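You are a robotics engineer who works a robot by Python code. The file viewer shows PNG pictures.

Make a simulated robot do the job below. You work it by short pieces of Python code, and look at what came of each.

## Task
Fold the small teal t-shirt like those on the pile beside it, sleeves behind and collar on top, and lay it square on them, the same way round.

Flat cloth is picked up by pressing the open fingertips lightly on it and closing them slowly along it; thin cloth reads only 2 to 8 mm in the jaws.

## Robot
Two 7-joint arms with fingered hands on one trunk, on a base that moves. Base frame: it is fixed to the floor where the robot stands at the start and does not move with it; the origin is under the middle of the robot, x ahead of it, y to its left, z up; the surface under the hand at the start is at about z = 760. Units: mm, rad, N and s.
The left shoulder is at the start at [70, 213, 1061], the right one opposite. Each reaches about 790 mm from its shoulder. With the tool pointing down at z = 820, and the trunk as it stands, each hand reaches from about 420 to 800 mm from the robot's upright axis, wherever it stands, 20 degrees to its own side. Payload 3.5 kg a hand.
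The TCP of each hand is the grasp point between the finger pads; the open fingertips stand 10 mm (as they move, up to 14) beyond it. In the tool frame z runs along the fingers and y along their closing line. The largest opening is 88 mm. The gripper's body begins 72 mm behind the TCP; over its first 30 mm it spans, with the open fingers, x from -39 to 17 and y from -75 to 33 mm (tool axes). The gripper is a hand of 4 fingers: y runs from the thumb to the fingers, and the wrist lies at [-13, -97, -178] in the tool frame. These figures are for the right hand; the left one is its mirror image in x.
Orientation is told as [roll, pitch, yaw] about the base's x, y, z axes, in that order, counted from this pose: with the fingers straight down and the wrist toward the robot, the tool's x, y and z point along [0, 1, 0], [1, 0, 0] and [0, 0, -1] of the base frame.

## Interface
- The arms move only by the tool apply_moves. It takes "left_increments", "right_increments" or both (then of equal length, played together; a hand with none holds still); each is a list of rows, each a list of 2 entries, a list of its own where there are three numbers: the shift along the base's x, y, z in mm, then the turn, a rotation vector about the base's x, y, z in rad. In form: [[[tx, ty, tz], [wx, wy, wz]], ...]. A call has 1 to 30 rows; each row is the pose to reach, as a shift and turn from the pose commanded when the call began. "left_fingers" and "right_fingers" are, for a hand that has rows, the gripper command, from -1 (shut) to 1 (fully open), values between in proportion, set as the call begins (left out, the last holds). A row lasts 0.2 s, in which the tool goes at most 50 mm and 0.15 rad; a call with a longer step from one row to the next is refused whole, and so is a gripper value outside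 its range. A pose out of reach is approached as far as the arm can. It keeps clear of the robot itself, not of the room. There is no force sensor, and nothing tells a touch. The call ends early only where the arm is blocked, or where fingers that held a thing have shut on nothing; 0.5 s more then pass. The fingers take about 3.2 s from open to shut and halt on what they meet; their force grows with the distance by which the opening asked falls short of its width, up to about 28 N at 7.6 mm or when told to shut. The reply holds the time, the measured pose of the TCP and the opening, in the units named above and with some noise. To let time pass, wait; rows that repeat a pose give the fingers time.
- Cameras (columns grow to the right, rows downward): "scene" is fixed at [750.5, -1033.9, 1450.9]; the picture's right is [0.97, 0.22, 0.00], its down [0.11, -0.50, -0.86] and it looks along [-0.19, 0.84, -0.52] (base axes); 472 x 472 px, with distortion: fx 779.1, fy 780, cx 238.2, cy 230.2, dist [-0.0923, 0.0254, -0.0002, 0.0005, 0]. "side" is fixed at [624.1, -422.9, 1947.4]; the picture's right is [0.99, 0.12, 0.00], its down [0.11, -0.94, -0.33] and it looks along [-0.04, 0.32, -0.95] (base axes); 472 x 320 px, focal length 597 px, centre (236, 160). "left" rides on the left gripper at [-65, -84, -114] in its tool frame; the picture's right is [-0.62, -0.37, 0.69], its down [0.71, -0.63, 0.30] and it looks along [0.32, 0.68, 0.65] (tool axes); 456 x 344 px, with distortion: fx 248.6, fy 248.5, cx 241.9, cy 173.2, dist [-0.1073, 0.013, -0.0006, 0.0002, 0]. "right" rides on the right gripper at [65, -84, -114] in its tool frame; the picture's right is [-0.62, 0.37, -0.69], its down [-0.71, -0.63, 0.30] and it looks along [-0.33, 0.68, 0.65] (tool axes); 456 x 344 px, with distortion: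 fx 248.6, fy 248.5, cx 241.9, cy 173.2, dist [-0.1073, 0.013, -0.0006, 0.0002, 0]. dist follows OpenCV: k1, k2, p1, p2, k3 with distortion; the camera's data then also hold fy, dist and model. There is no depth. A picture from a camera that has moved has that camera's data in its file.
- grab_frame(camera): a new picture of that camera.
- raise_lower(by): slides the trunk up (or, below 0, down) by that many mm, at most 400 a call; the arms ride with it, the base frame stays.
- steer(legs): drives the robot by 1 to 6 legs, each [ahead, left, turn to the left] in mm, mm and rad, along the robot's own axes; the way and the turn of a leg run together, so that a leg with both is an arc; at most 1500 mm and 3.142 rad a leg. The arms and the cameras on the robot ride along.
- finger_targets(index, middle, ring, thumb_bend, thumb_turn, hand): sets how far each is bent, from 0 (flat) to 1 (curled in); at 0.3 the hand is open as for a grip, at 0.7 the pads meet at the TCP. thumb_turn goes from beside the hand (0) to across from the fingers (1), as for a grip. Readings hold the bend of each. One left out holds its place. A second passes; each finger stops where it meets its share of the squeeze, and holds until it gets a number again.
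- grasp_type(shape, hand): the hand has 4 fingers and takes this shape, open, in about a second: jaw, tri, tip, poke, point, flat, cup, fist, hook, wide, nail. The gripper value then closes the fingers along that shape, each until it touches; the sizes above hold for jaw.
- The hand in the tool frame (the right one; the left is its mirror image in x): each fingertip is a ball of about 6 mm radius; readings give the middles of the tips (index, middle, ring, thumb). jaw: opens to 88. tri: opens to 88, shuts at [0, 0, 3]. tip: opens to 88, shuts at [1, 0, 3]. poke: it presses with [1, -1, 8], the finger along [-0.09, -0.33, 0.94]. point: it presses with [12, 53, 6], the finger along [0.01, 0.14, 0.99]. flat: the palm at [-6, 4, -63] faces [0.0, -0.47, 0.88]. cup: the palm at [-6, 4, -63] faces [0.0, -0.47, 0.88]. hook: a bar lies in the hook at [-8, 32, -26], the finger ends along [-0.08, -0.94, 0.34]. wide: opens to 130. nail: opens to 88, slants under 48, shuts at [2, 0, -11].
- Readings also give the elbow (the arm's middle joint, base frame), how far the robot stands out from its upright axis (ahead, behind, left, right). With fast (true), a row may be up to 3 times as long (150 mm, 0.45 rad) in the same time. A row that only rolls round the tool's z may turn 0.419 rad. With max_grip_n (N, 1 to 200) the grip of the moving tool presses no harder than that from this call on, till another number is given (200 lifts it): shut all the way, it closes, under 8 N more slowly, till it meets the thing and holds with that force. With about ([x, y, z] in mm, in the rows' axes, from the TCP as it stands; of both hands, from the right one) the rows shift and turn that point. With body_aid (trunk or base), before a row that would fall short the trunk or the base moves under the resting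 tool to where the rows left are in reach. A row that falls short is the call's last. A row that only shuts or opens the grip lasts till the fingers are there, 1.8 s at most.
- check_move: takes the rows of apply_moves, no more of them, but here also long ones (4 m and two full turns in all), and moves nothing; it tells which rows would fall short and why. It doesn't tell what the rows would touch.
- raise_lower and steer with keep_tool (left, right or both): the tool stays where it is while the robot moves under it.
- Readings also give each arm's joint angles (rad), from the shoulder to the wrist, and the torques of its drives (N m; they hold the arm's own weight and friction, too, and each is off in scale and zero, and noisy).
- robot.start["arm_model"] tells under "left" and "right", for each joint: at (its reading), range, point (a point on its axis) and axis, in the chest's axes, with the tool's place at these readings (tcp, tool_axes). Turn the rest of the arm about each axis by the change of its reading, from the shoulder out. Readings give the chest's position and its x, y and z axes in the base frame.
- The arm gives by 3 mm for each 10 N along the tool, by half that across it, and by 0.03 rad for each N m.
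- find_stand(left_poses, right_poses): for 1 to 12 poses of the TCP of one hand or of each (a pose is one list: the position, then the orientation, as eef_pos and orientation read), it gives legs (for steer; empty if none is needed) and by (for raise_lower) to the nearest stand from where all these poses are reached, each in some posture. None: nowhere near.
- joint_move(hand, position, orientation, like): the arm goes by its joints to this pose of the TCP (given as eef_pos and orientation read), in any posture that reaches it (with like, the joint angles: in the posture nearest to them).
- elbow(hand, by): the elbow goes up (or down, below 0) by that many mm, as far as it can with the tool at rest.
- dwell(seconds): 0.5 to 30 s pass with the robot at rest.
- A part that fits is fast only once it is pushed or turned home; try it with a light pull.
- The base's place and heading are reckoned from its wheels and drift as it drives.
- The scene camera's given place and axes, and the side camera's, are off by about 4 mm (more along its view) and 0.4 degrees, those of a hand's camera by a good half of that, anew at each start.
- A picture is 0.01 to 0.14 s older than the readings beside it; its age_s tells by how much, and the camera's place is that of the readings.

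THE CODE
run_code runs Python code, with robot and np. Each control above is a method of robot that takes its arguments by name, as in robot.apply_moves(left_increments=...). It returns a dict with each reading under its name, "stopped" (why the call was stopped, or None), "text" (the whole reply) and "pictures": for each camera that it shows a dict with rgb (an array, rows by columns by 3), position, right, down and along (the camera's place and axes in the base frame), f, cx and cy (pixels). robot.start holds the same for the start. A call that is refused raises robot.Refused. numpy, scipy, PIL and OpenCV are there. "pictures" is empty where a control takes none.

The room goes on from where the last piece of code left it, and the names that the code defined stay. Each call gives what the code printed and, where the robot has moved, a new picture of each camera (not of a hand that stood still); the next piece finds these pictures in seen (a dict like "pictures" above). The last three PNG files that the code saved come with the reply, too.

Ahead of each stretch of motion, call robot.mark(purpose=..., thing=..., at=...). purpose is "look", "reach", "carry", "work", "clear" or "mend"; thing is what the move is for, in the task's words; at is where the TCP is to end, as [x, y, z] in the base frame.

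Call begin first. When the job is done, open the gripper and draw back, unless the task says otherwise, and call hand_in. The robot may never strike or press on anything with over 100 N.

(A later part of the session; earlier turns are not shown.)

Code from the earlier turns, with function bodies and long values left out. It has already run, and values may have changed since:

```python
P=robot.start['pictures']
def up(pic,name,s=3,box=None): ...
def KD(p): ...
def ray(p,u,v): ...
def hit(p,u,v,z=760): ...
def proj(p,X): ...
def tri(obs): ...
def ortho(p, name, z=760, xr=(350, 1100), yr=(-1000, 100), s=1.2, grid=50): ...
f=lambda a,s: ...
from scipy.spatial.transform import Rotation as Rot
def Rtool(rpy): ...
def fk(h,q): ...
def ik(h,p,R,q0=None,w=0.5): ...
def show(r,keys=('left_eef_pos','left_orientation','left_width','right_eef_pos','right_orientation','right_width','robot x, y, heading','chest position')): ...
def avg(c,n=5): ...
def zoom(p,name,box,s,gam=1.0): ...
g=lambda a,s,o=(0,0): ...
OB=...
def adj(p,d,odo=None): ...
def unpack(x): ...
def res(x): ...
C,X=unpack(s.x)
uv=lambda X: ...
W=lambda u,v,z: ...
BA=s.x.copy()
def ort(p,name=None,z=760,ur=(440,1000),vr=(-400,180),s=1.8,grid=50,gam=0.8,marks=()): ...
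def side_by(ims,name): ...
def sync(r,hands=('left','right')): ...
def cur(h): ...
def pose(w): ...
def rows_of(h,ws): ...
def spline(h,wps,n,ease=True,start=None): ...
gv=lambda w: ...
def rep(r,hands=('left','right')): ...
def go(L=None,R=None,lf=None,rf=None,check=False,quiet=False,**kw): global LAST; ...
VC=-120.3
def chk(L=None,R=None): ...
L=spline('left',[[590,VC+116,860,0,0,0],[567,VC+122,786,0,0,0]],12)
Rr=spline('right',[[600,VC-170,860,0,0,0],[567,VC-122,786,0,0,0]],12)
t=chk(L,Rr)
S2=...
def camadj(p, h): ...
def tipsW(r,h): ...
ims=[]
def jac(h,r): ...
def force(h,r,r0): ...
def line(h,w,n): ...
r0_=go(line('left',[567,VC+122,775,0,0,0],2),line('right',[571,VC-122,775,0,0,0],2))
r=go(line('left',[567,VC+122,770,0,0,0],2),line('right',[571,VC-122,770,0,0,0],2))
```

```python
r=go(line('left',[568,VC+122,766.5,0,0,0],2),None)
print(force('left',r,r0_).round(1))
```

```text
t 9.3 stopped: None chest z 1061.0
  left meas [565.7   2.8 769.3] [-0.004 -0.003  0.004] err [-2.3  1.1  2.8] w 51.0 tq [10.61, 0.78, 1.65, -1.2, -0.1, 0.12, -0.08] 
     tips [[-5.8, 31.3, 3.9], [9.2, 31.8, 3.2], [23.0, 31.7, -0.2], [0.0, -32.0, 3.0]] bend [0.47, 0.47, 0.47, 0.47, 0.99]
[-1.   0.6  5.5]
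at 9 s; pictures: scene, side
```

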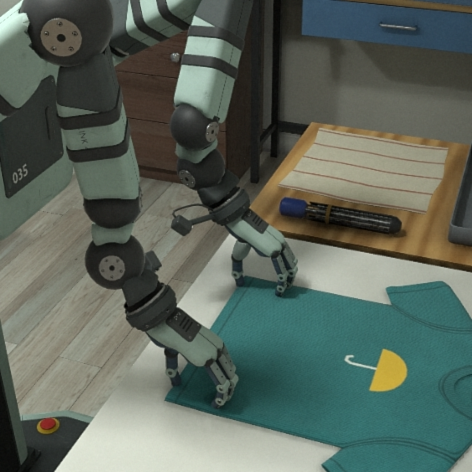

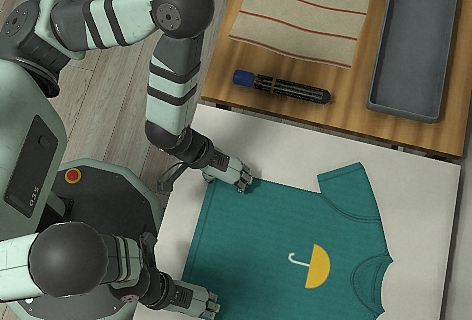

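```python
r=go(line('left',[568,VC+122,765.7,0,0,0],11),line('right',[571,VC-122,769.2,0,0,0],11),-1,-1)
S={c:avg(c,2) for c in ('right','left')}
side_by([zoom(S['left'],None,(150,110,370,330),3,0.7),zoom(S['right'],None,(110,110,330,330),3,0.7)],'a.png')
```

```text
t 13.9 stopped: None chest z 1061.0
  left meas [565.6   2.6 769.9] [-0.004 -0.005  0.004] err [-2.4  0.9  4.2] w 0.0 tq [9.28, 0.5, 1.1, -0.76, -0.25, -0.15, -0.04] 
     tips [[-4.3, 0.4, 3.6], [9.8, 0.9, 3.2], [22.4, -1.4, 1.7], [0.0, -12.6, 2.8]] bend [0.71, 0.71, 0.72, 0.67, 1.0]
  right meas [ 569.3 -241.2  773.5] [-0.003 -0.005 -0.001] err [-1.7  1.1  4.3] w 0.0 tq [8.35, 1.85, -0.23, -0.91, 0.2, 0.0, -0.03] 
     tips [[5.5, 2.6, 2.9], [-8.2, 2.3, 4.6], [-22.7, -1.5, 1.2], [1.8, -10.7, 2.8]] bend [0.7, 0.71, 0.72, 0.69, 1.0]
at 14 s; pictures: scene, right, left, side, a.png
```

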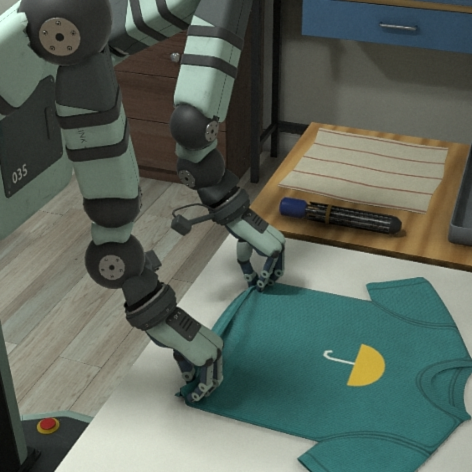

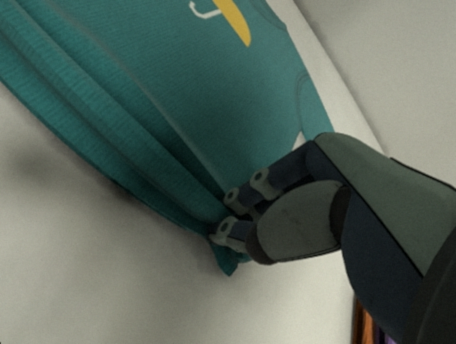

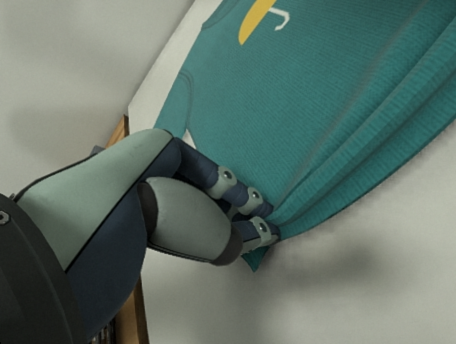

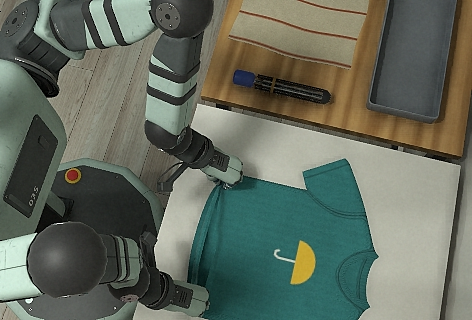

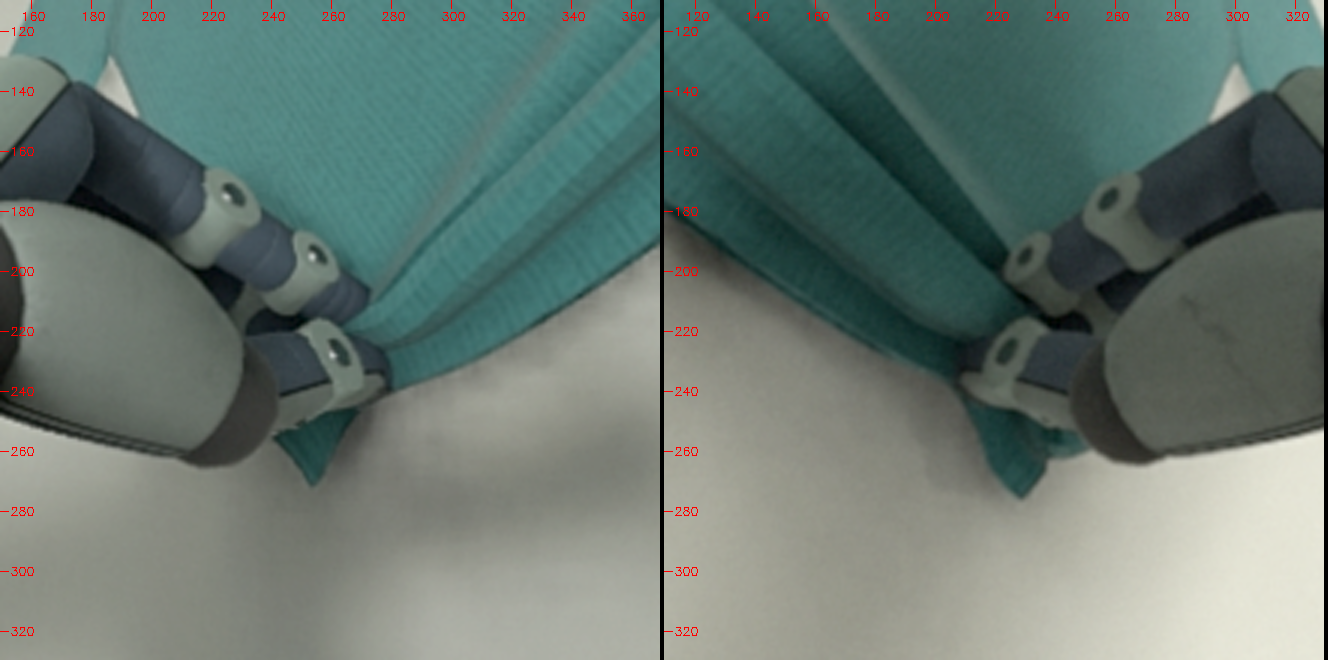

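```python
robot.mark(purpose='work',thing='teal t-shirt (turn it over)',at=W(510,VC+122,1125).round().tolist())
r=go(spline('left',[[566,VC+123,860,0,0.1,0]],6),spline('right',[[568,VC-123,863,0,0.1,0]],6))
up(seen['scene'] if False else avg('scene',1),'a.png',2.5)
```

```text
t 15.5 stopped: None chest z 1060.3
  left meas [563.9   3.2 861.5] [ 0.002  0.1   -0.001] err [-2.1  0.5  1.5] w 0.0 tq [10.07, 0.41, 2.25, -3.04, 0.08, 0.46, -0.05] 
     tips [[-6.0, 0.8, 2.9], [9.8, 0.9, 3.2], [22.4, -1.4, 1.7], [0.0, -12.6, 2.8]] bend [0.71, 0.71, 0.72, 0.67, 1.0]
  right meas [ 565.6 -241.9  865. ] [0.002 0.098 0.004] err [-2.4  1.4  2. ] w 0.0 tq [9.03, 2.32, 0.56, -2.95, 0.33, 0.21, -0.08] 
     tips [[5.5, 2.6, 2.9], [-8.2, 2.3, 4.6], [-22.7, -1.5, 1.2], [1.8, -10.7, 2.8]] bend [0.7, 0.71, 0.72, 0.69, 1.0]
at 15 s; pictures: scene, right, left, side, a.png
```

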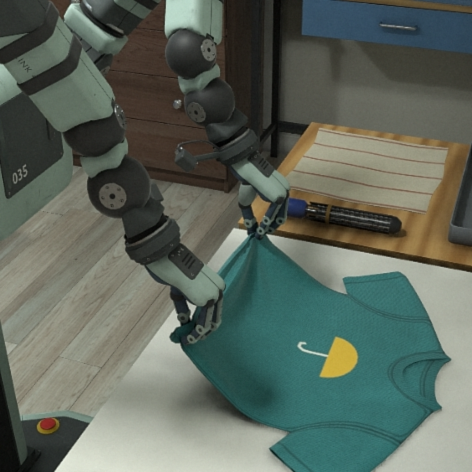

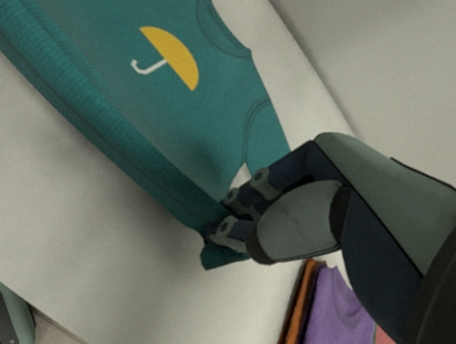

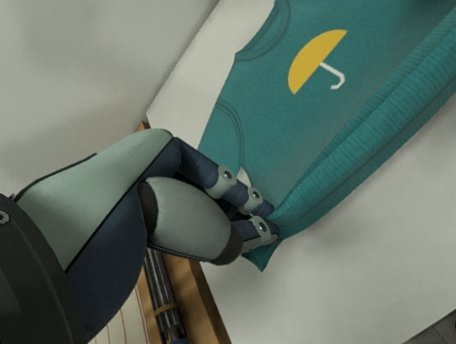

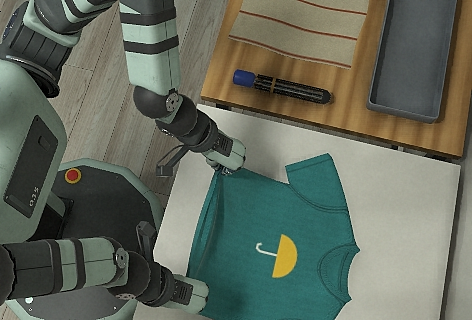

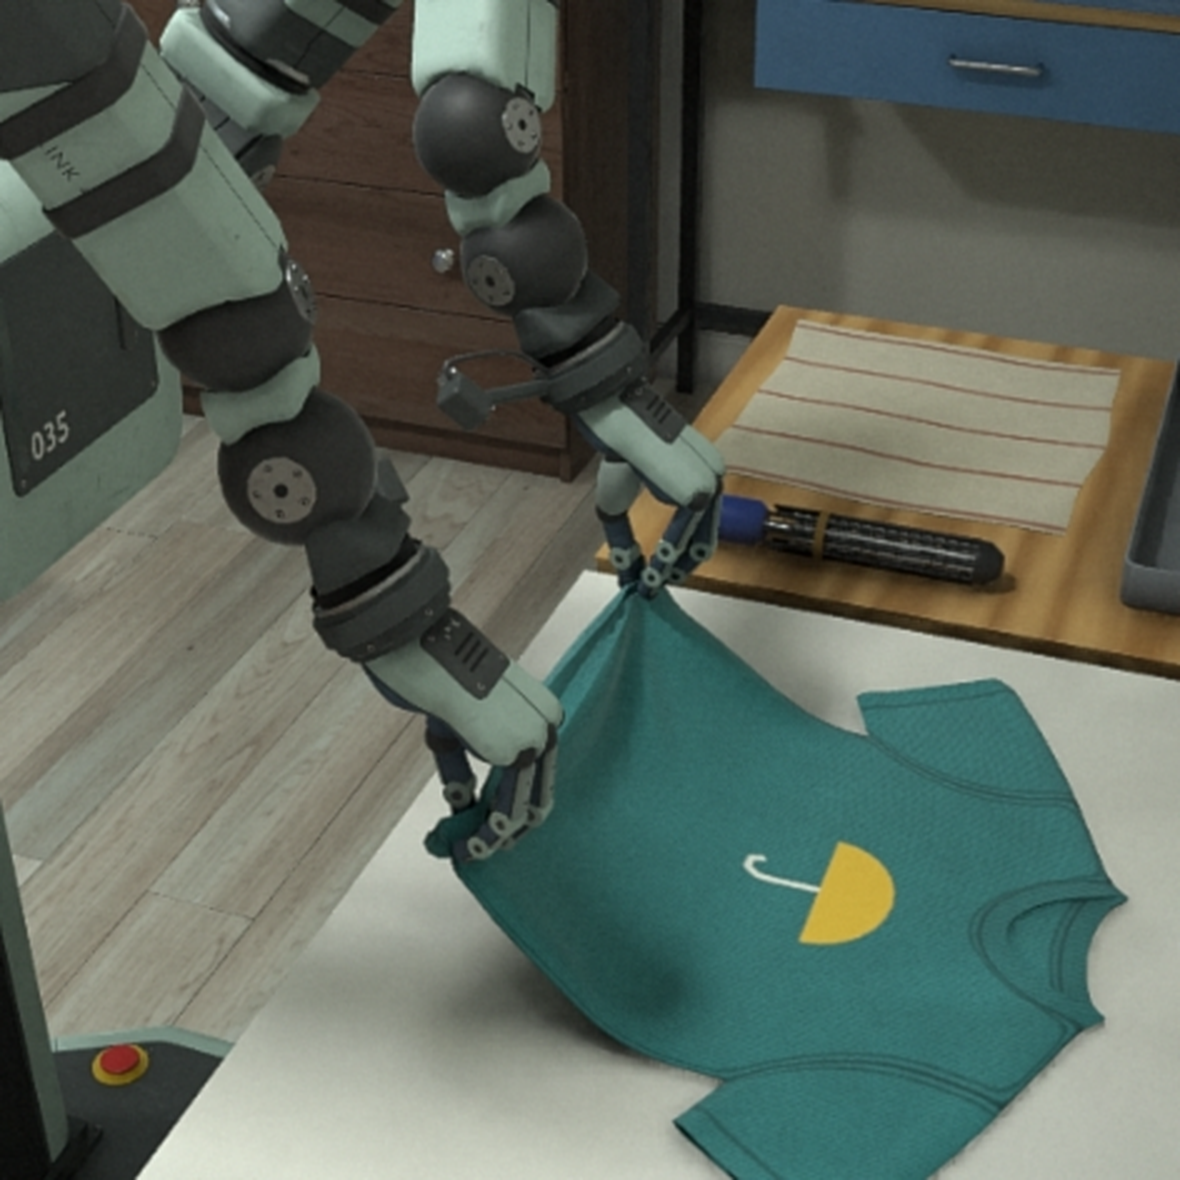

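```python
def both(wps,n,dz=3,du=3,ease=True):
    L=spline('left',[[w[0],VC+w[1],w[2],0,w[3],0] for w in wps],n,ease)
    R=spline('right',[[w[0]+du,VC-w[1],w[2]+dz,0,w[3],0] for w in wps],n,ease)
    return L,R
L,Rr=both([[558,123,950,0.24],[535,123,1040,0.3],[515,123,1120,0.3]],15)
t=chk(L,Rr);print(t)
if 'every row' in t:
    r=go(L,Rr)
    up(avg('scene',1),'a.png',2.5);up(avg('side',1),'b.png',2.5)
```

```text
every row is in reach
t 19.1 stopped: None chest z 1061.0
  left meas [ 512.8    3.5 1120.7] [-0.002  0.304 -0.001] err [-2.2  0.8  0.7] w 0.0 tq [6.26, -1.0, 1.89, -5.44, -0.21, 0.37, -0.01] 
     tips [[-4.7, 1.3, 3.0], [9.8, 0.9, 3.2], [22.4, -1.4, 1.7], [0.0, -12.6, 2.8]] bend [0.71, 0.71, 0.72, 0.67, 1.0]
  right meas [ 515.6 -242.2 1124.4] [-0.004  0.302  0.001] err [-2.4  1.1  1.4] w 0.0 tq [6.67, -0.78, 1.64, -5.27, 0.07, 0.12, -0.1] 
     tips [[5.5, 2.6, 2.9], [-8.2, 2.3, 4.6], [-22.7, -1.5, 1.2], [1.8, -10.7, 2.8]] bend [0.7, 0.71, 0.72, 0.69, 1.0]
at 20 s; pictures: scene, right, left, side, a.png, b.png
```

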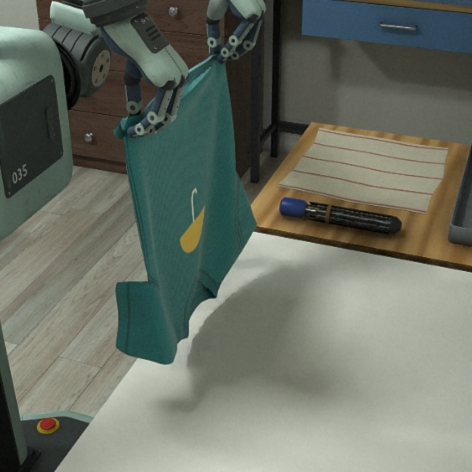

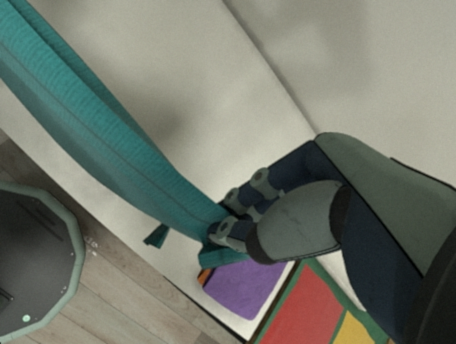

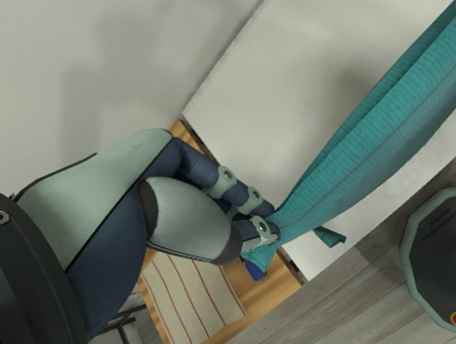

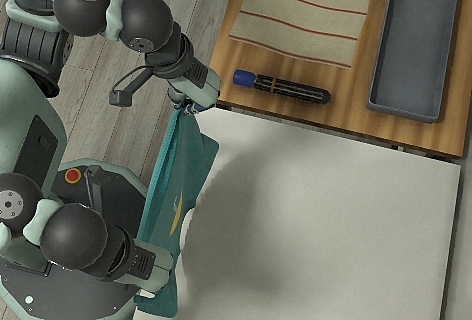

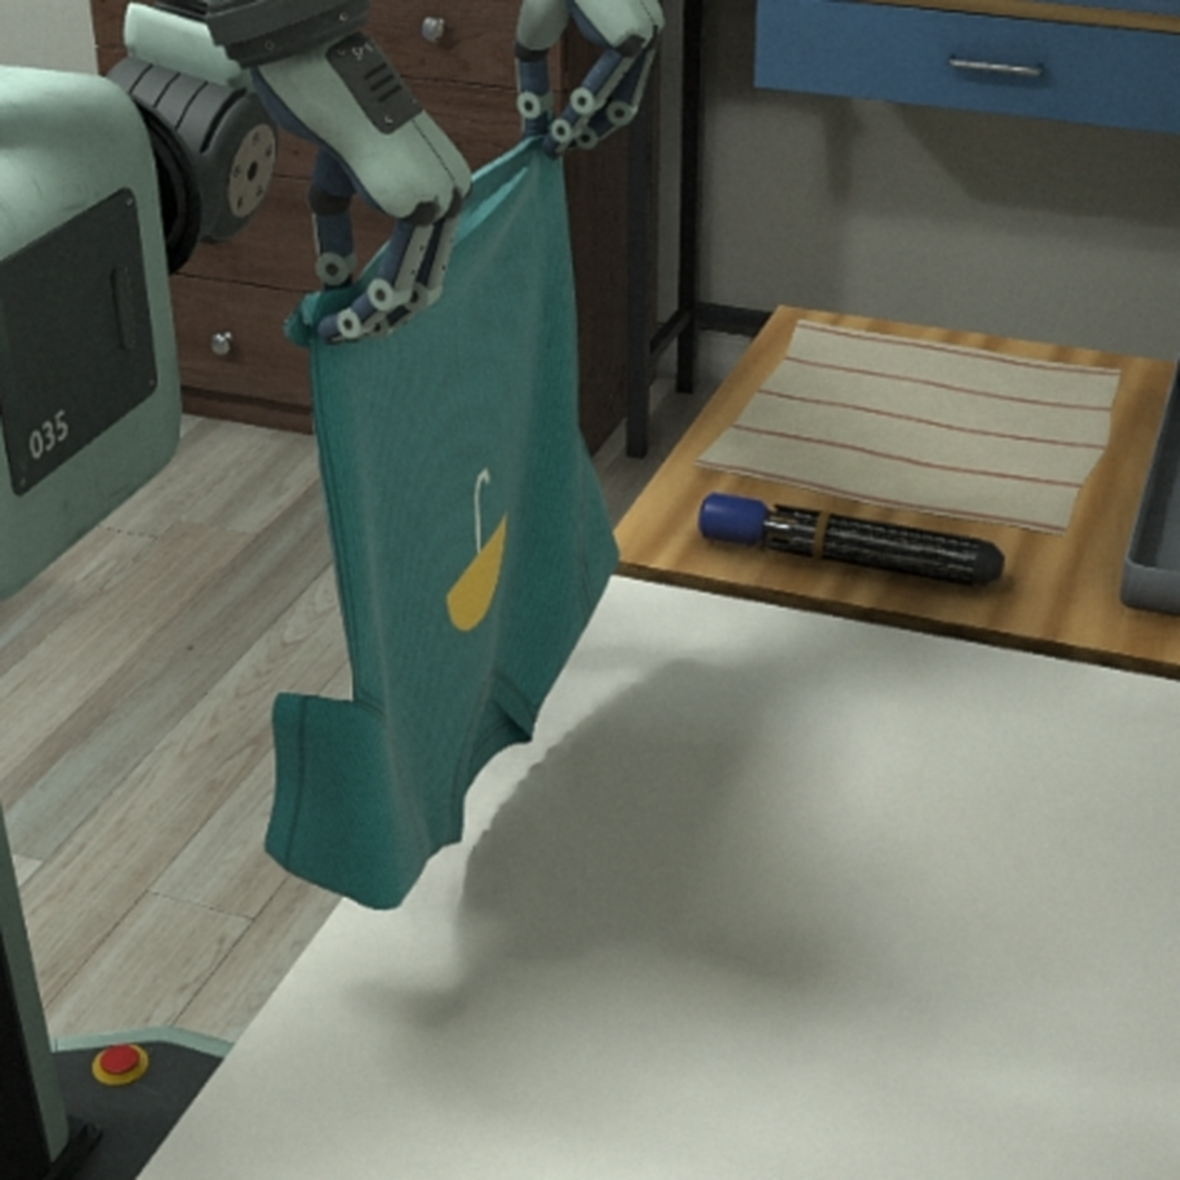

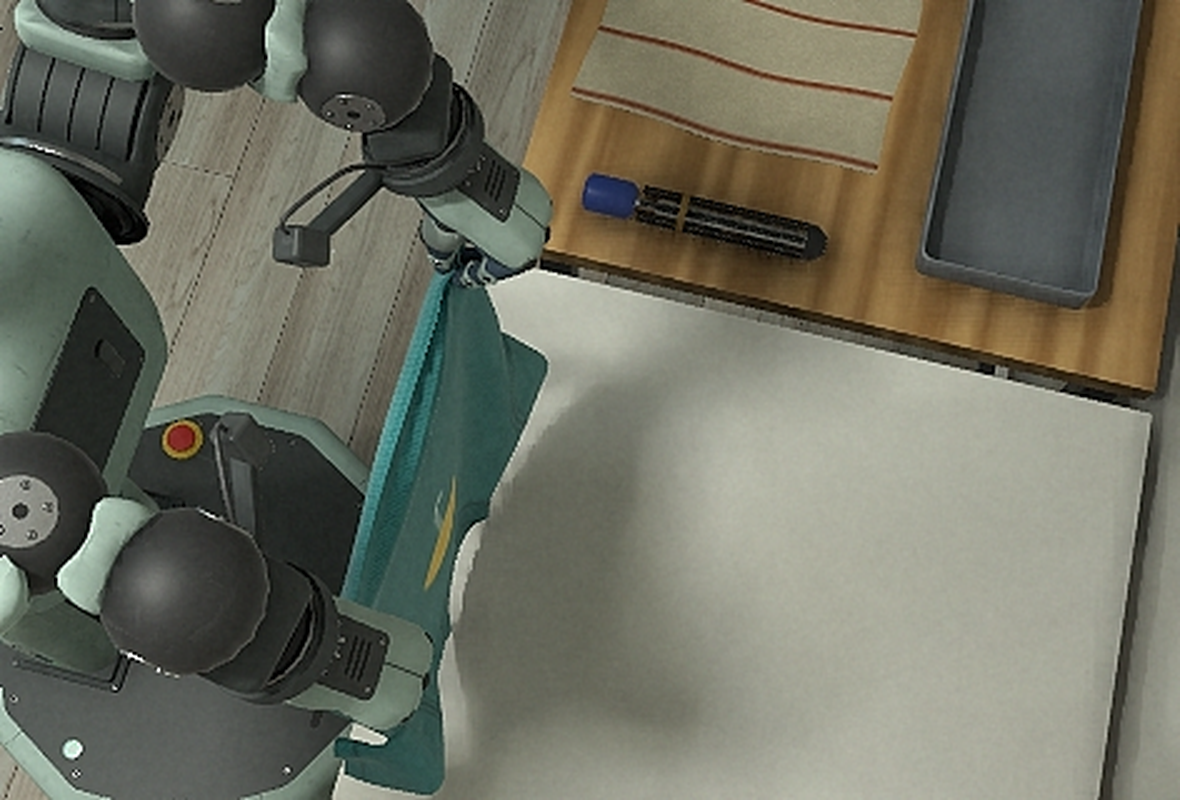

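```python
S3={c:avg(c,4) for c in ('right','left','scene','side')}
def fx(p,c): # corrected fixed camera
    q=dict(C['sc' if c=='scene' else 'si']);q['rgb']=p['rgb'];return q
sc=fx(S3['scene'],'scene');si=fx(S3['side'],'side')
X_,e=tri([(sc,*g((532,741),2.5)),(si,*g((487,518),2.5))]);print(uv(X_),e)
X_,e=tri([(sc,*g((461,840),2.5)),(si,*g((453,630),2.5))]);print(uv(X_),e)
X_,e=tri([(sc,*g((275,695),2.5)),(si,*g((336,741),2.5))]);print(uv(X_),e)
pr=camadj(S3['right'],'right')
side_by([ort(pr,z=786,ur=(440,730),vr=(-680,-390),s=2.4,grid=20),zoom(pr,None,(170,230,320,344),4)],'a.png')
zoom(sc,'b.png',(100,230,270,380),6,0.7)
```

```text
[521.652 -67.613 781.408] [array([ 1.8, -0. ]), array([-1.3,  0.1])]
[ 518.381 -161.223  776.981] [array([2.7, 0. ]), array([-1.9,  0.3])]
[ 483.486 -276.853  939.313] [array([4.5, 0.2]), array([-3.2,  0.6])]
at 21 s; pictures: a.png, b.png
```

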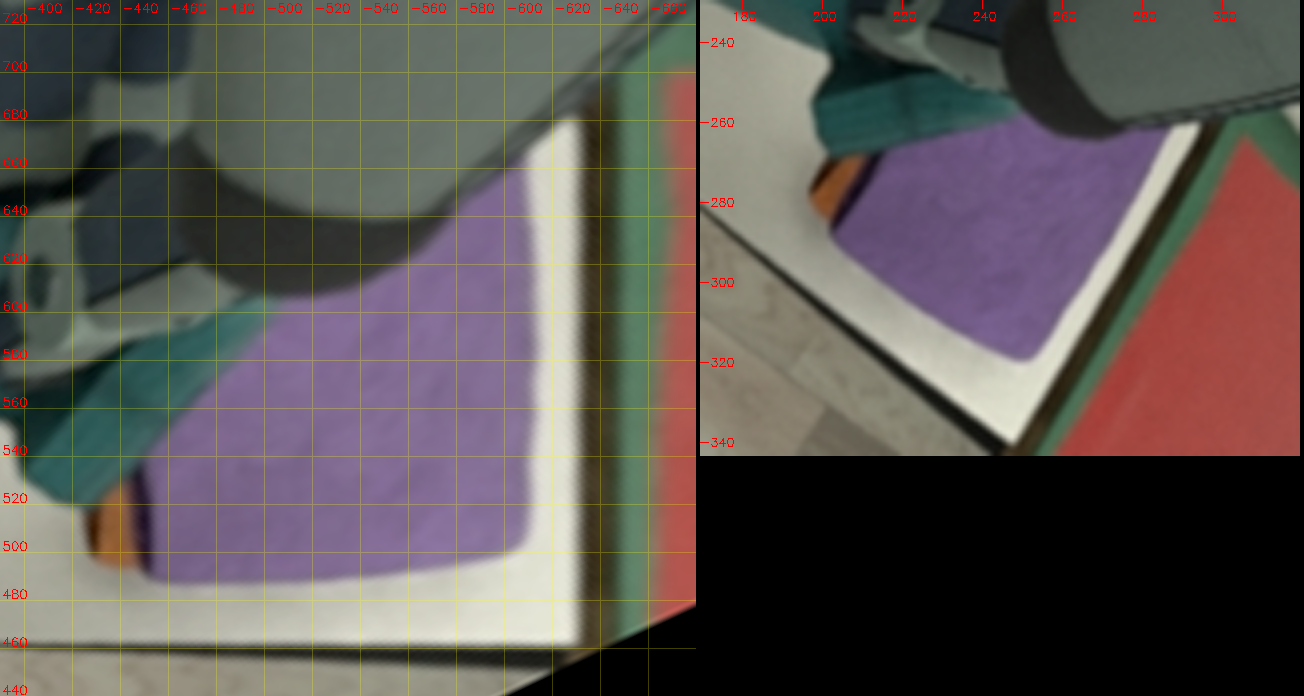

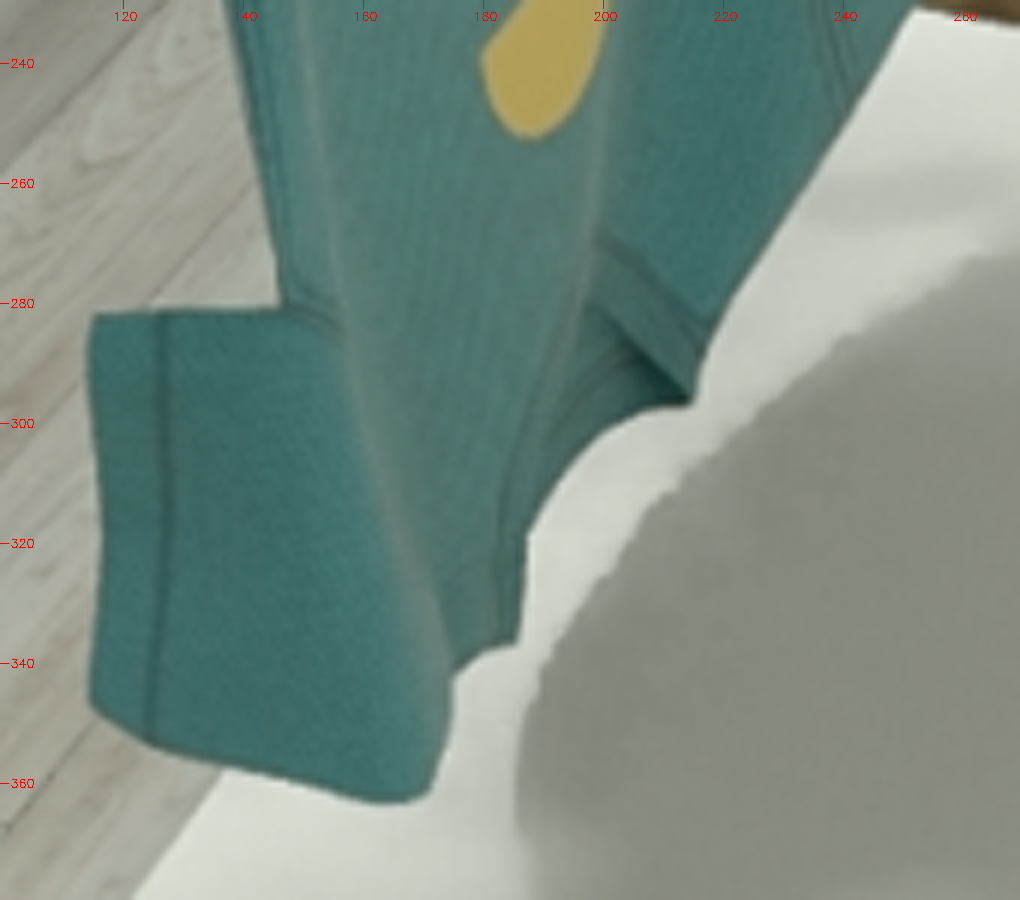

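```python
print('leg foot',uv(hit(C['r0'],117,327,0)),uv(hit(C['r0'],160,340,0)))
print('chest',[uv(tri([(sc,*g(a,2.5)),(si,*g(b,2.5))])[0]) for a,b in (((130,200),(92,297)),((152,385),(138,352)))])
UB=156.4
def emu(ws,ub,vb=-128.6,psi=0):
    o=[]
    for w in ws:
        d=Rot.from_rotvec([0,0,-psi]).as_matrix()@np.array([w[0]-ub,w[1]-vb,0])
        o.append([d[0]+UB,d[1]-128.6,w[2],w[3],w[4],w[5]-psi])
    return o
for ub in (250,270,290):
  for yh,ys in((0.8,-1.57),(0.6,-1.2),(1.1,-1.57)):
    pre=lambda s:[[ub+480,VC+s*123,950,0,0.3,0],[880,VC+s*123,780,0,0.5,0],[880,VC+s*123,850,0,0.3,0]]
    Ls=pre(1)+[[760,VC+230,860,0,0,ys/2],[650,VC+215,800,0,0,ys],[650,VC+215,770,0,0,ys],[650,VC+170,850,0,0,ys],[650,VC+85,880,0,0,ys],[650,VC,850,0,0,ys],[650,VC-45,785,0,0,ys]]
    Rs=pre(-1)+[[880,VC-20,850,0,0,yh/2],[905,VC+125,800,0,0,yh],[905,VC+125,770,0,0,yh],[905,VC+115,800,0,0,yh],[905,VC+85,810,0,0,yh],[905,VC+60,800,0,0,yh],[905,VC+45,780,0,0,yh]]
    print(ub,yh,ys,chk(emu(Ls,ub),emu(Rs,ub))[:420])
```

```text
leg foot [ 498.931 -614.998    0.   ] [ 570.534 -808.154    0.   ]
chest [array([ 283.92 ,  -60.04 , 1081.917]), array([278.281, -54.176, 966.158])]
250 0.8 -1.57 right hand would fall short: row 5, 6, 7 (row 5: joint 2 at its end (1 is at the shoulder); short by 6.0 mm and 0.017 rad; another posture of the arm reaches the last pose; with body_aid the robot looks for a place from which the rows are in reach)
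250 0.6 -1.2 right hand would fall short: row 5, 6, 7 (row 5: joint 2 at its end (1 is at the shoulder); short by 9.0 mm and 0.017 rad; another posture of the arm reaches the last pose; with body_aid the robot looks for a place from which the rows are in reach)
250 1.1 -1.57 right hand would fall short: row 5, 6, 7, 8 (row 5: the arm is stretched; short by 24.0 mm and 0.087 rad; another posture of the arm reaches the last pose; with body_aid the robot looks for a place from which the rows are in reach)
270 0.8 -1.57 every row is in reach
270 0.6 -1.2 every row is in reach
270 1.1 -1.57 right hand would fall short: row 6 (row 6: joint 2 at its end (1 is at the shoulder); short by 31.0 mm and 0.0 rad; another posture of the arm reaches the last pose; with body_aid the robot looks for a place from which the rows are in reach)
290 0.8 -1.57 every row is in reach
290 0.6 -1.2 every row is in reach
290 1.1 -1.57 every row is in reach
at 21 s; pictures: scene, side
```

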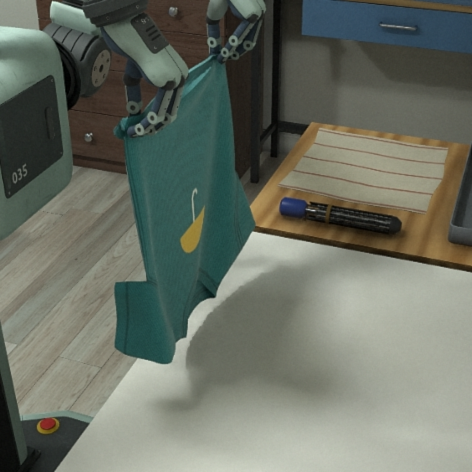

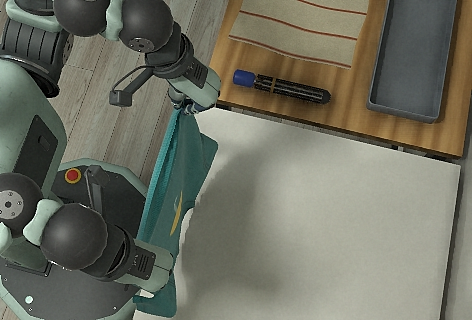

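```python
L,Rr=both([[520,123,1104,0.3],[545,123,1082,0.3],[590,123,1048,0.28],[650,123,996,0.22],[720,123,930,0.15],[785,123,865,0.1]],20)
t=chk(L,Rr);print(t)
if 'every row' in t:
    r=go(L,Rr)
    up(avg('scene',1),'a.png',2.5);up(avg('side',1),'b.png',2.5)
```

```text
every row is in reach
t 25.2 stopped: None chest z 1061.0
  left meas [782.9   4.1 865.5] [-0.004  0.099 -0.002] err [-2.1  1.4  0.5] w 0.0 tq [16.06, 0.36, 3.27, -4.26, -0.48, 0.56, 0.07] 
     tips [[-5.5, 1.2, 3.2], [9.8, 0.9, 3.2], [22.4, -1.4, 1.7], [0.6, -10.6, 3.8]] bend [0.71, 0.71, 0.72, 0.67, 1.0]
  right meas [ 786.  -242.3  869.2] [-0.003  0.096 -0.002] err [-2.   1.   1.2] w 0.0 tq [16.0, 0.44, 3.2, -4.23, -0.1, 0.39, -0.01] 
     tips [[5.5, 2.6, 2.9], [-8.2, 2.3, 4.6], [-22.7, -1.5, 1.2], [1.8, -10.7, 2.8]] bend [0.7, 0.71, 0.72, 0.69, 1.0]
at 25 s; pictures: scene, right, left, side, a.png, b.png
```

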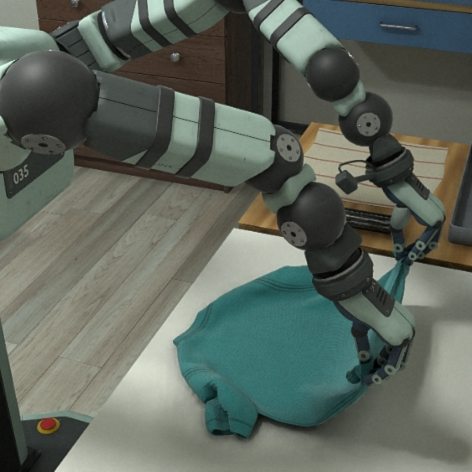

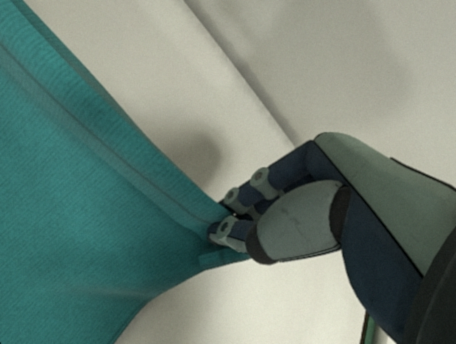

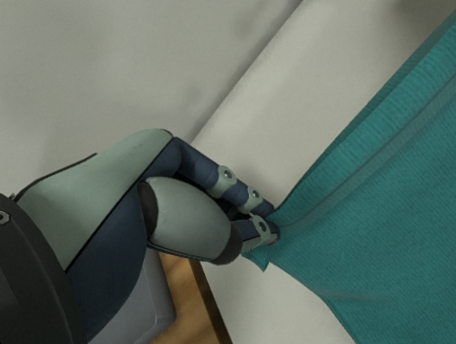

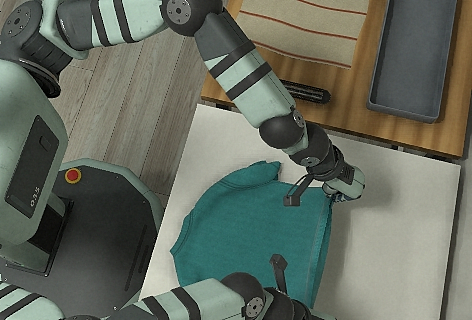

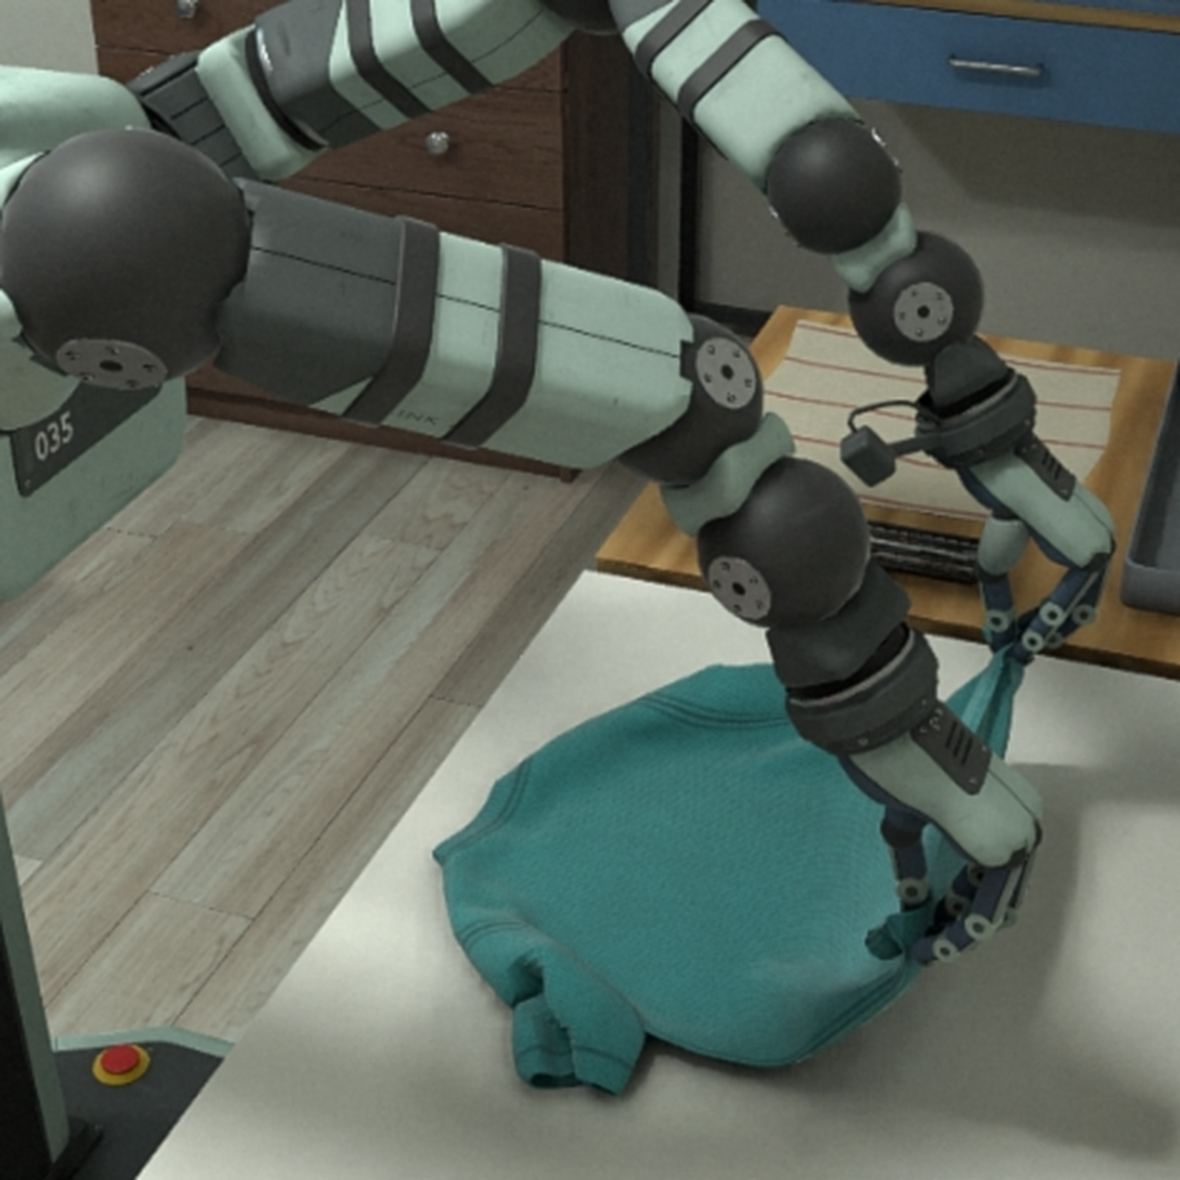

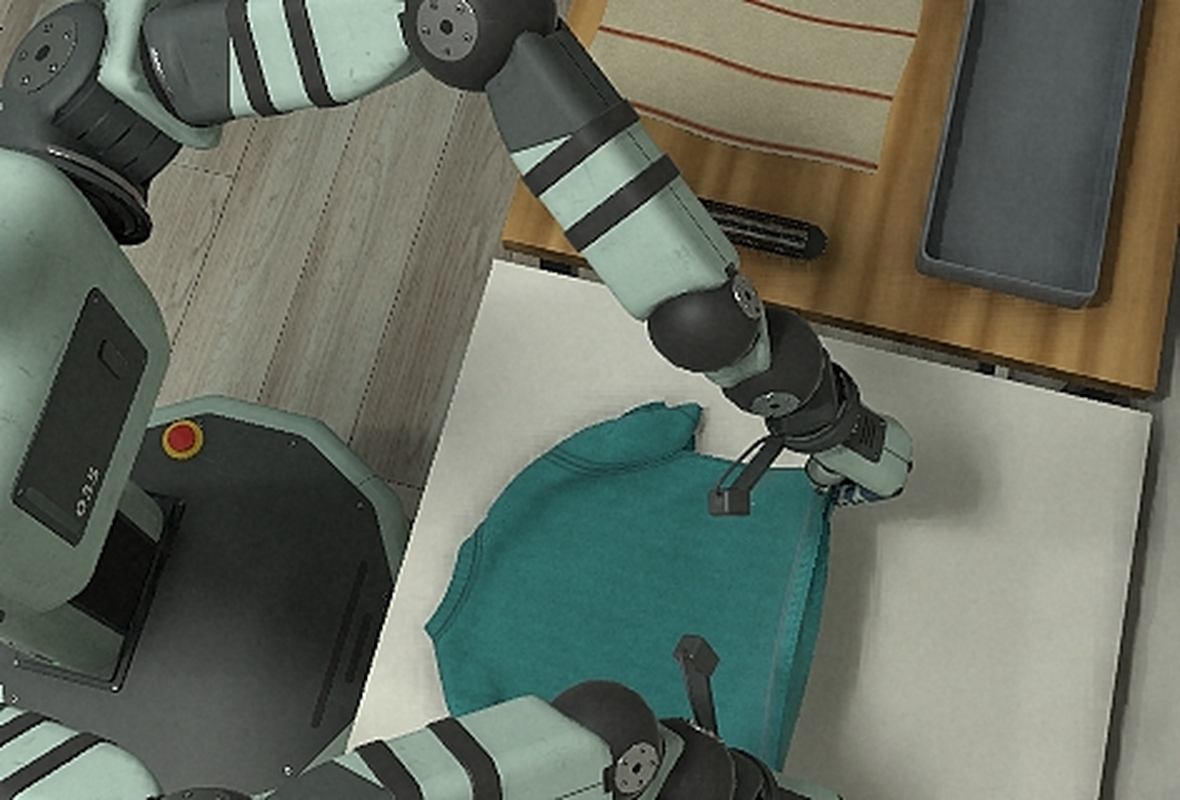

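```python
def fixed(n=4):
    global sc,si
    sc=fx(avg('scene',n),'scene');si=fx(avg('side',n),'side')
fixed(6)
zoom(sc,'a.png',(160,250,340,450),6,0.7)
zoom(si,'b.png',(155,145,305,305),7,0.7)
side_by([ort(si,z=762,ur=(460,900),vr=(-300,140),s=1.6),ort(sc,z=762,ur=(460,900),vr=(-380,60),s=1.6)],'c.png')
```

```text
at 25 s; pictures: a.png, b.png, c.png
```

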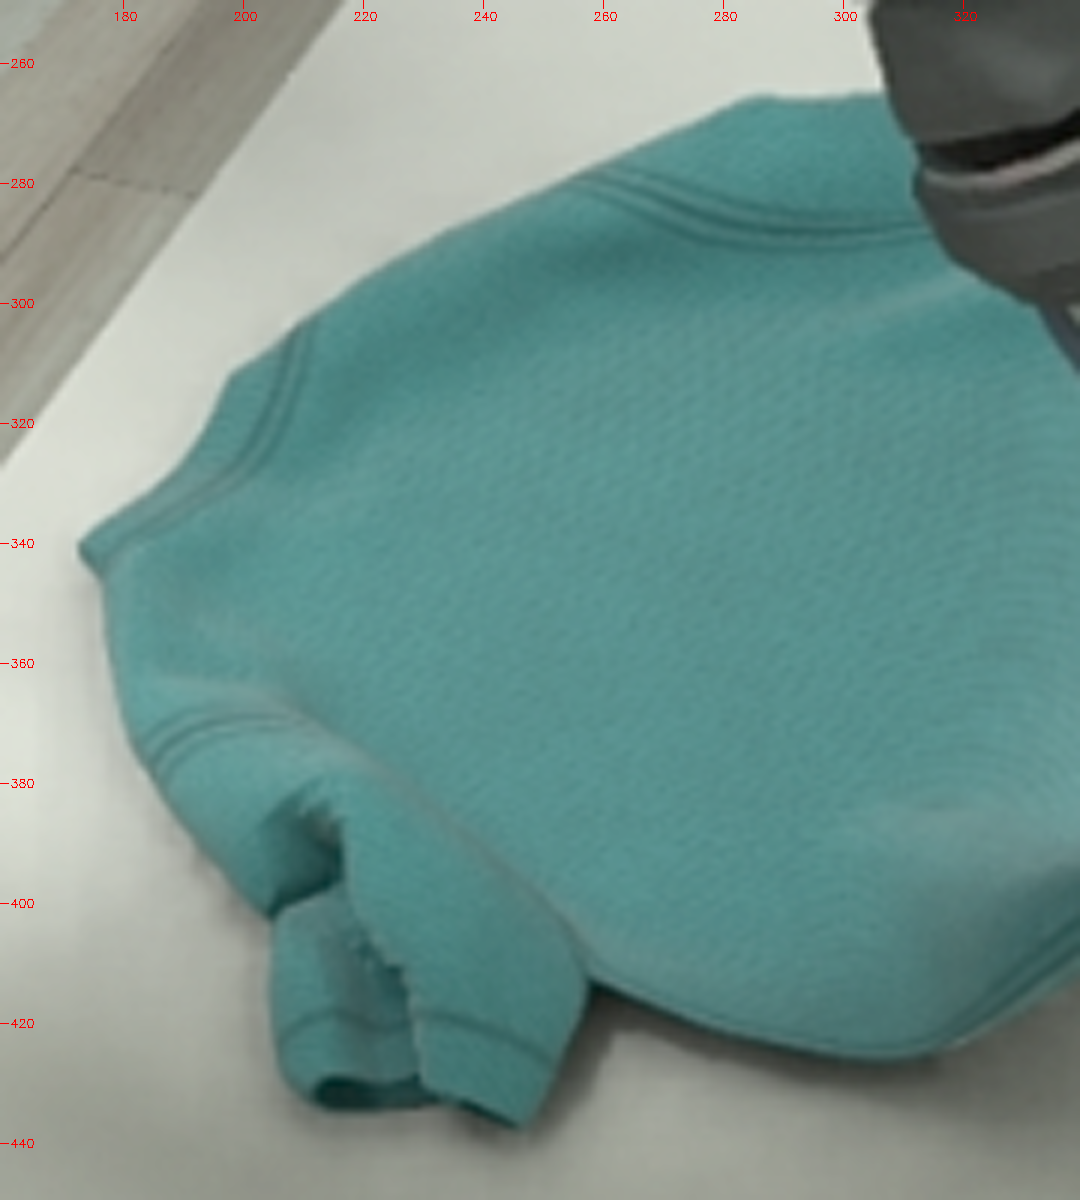

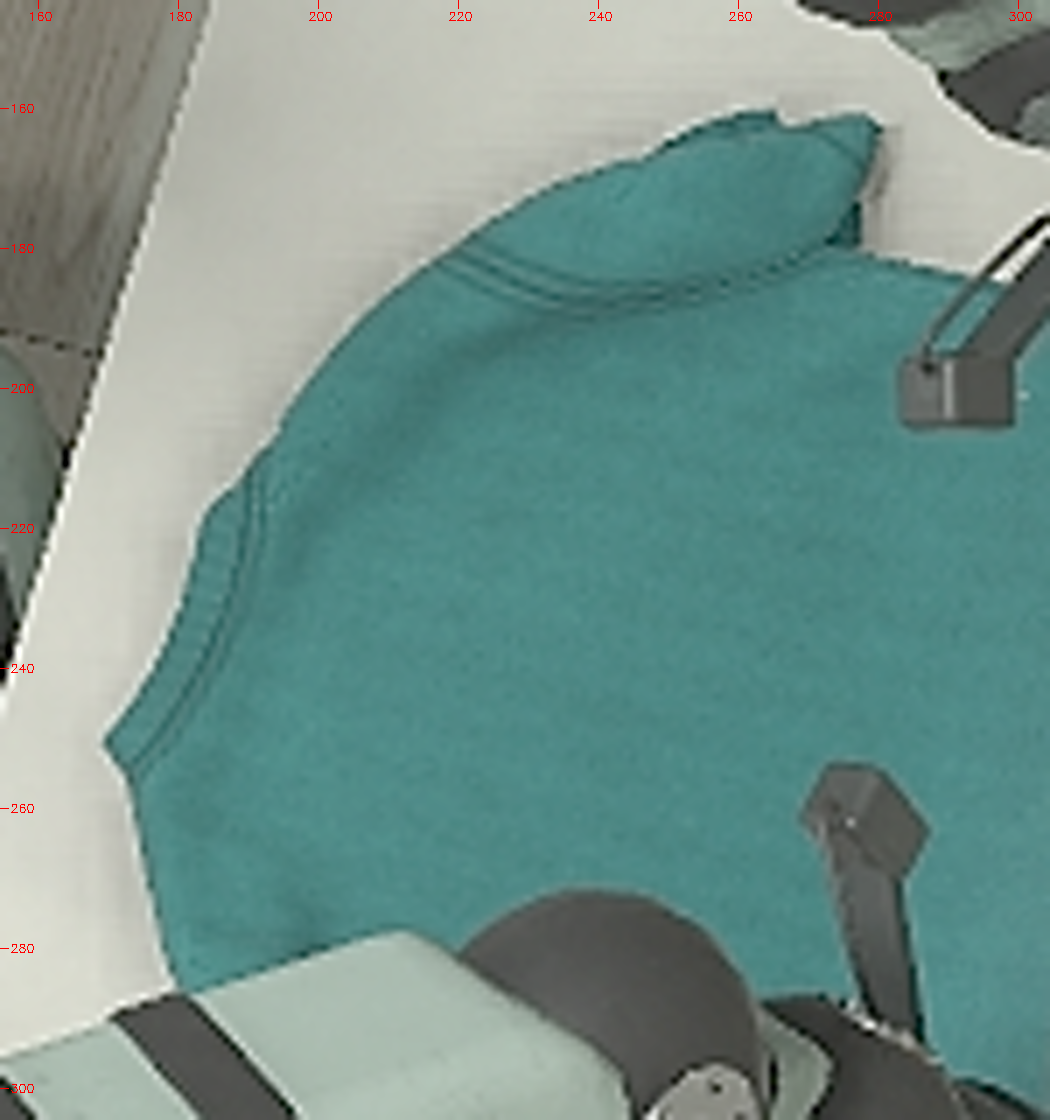

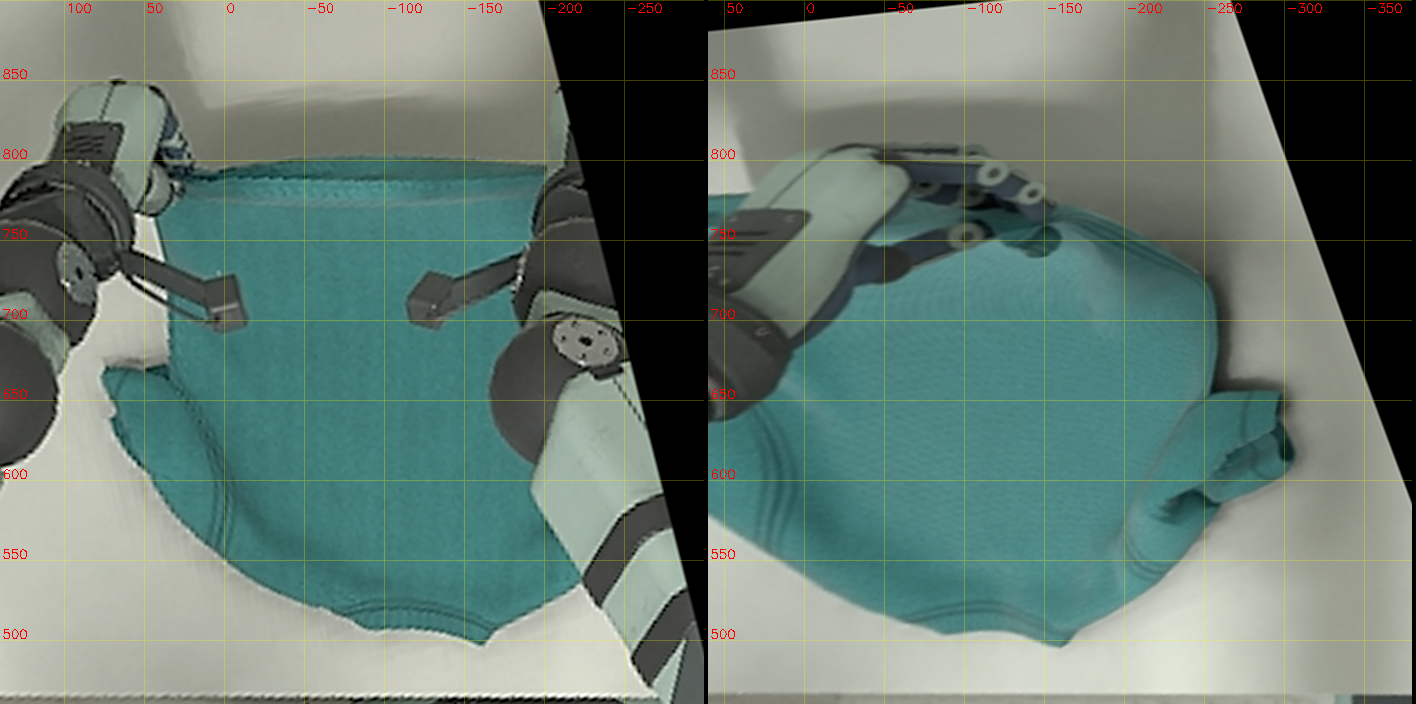

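```python
L,Rr=both([[700,123,965,0.2],[610,123,1055,0.3],[520,123,1118,0.42],[450,123,1128,0.55],[432,123,1110,0.58],[432,123,1070,0.58]],24)
t=chk(L,Rr);print(t)
full=[[610,123,1055,0.3],[520,123,1118,0.42],[432,123,1110,0.58],[432,123,1070,0.58],[450,123,1020,0.55],[475,123,970,0.5],[520,123,900,0.4],[600,123,830,0.3],[700,123,815,0.3]]
print(chk(*both(full,28)))
```

```text
every row is in reach
every row is in reach
at 25 s; pictures: scene, side
```

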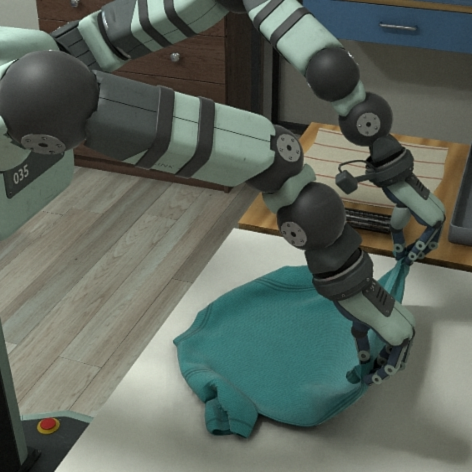

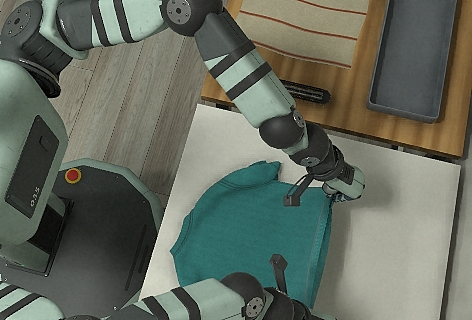

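```python
robot.mark(purpose='mend',thing='teal t-shirt (sleeves landed bunched)',at=W(432,VC+123,1070).round().tolist())
r=go(L,Rr)
fixed(1);up(sc,'a.png',2.2);up(si,'b.png',2.5)
```

```text
t 30.7 stopped: None chest z 1060.4
  left meas [ 429.6    3.  1071.3] [-0.002  0.576  0.003] err [-2.4  0.3  1.3] w 0.0 tq [6.1, -1.74, 2.12, -5.07, -0.22, 0.18, -0.01] 
     tips [[-5.5, 1.2, 3.2], [9.8, 0.9, 3.2], [22.4, -1.4, 1.7], [0.6, -10.6, 3.8]] bend [0.71, 0.71, 0.72, 0.67, 1.0]
  right meas [ 432.9 -241.8 1074.1] [-0.002  0.581  0.001] err [-2.1  1.5  1.1] w 0.0 tq [6.07, -0.72, 2.16, -5.03, 0.09, -0.01, -0.1] 
     tips [[5.5, 2.6, 2.9], [-8.2, 2.3, 4.6], [-22.7, -1.5, 1.2], [1.8, -10.7, 2.8]] bend [0.7, 0.71, 0.72, 0.69, 1.0]
at 31 s; pictures: scene, right, left, side, a.png, b.png
```

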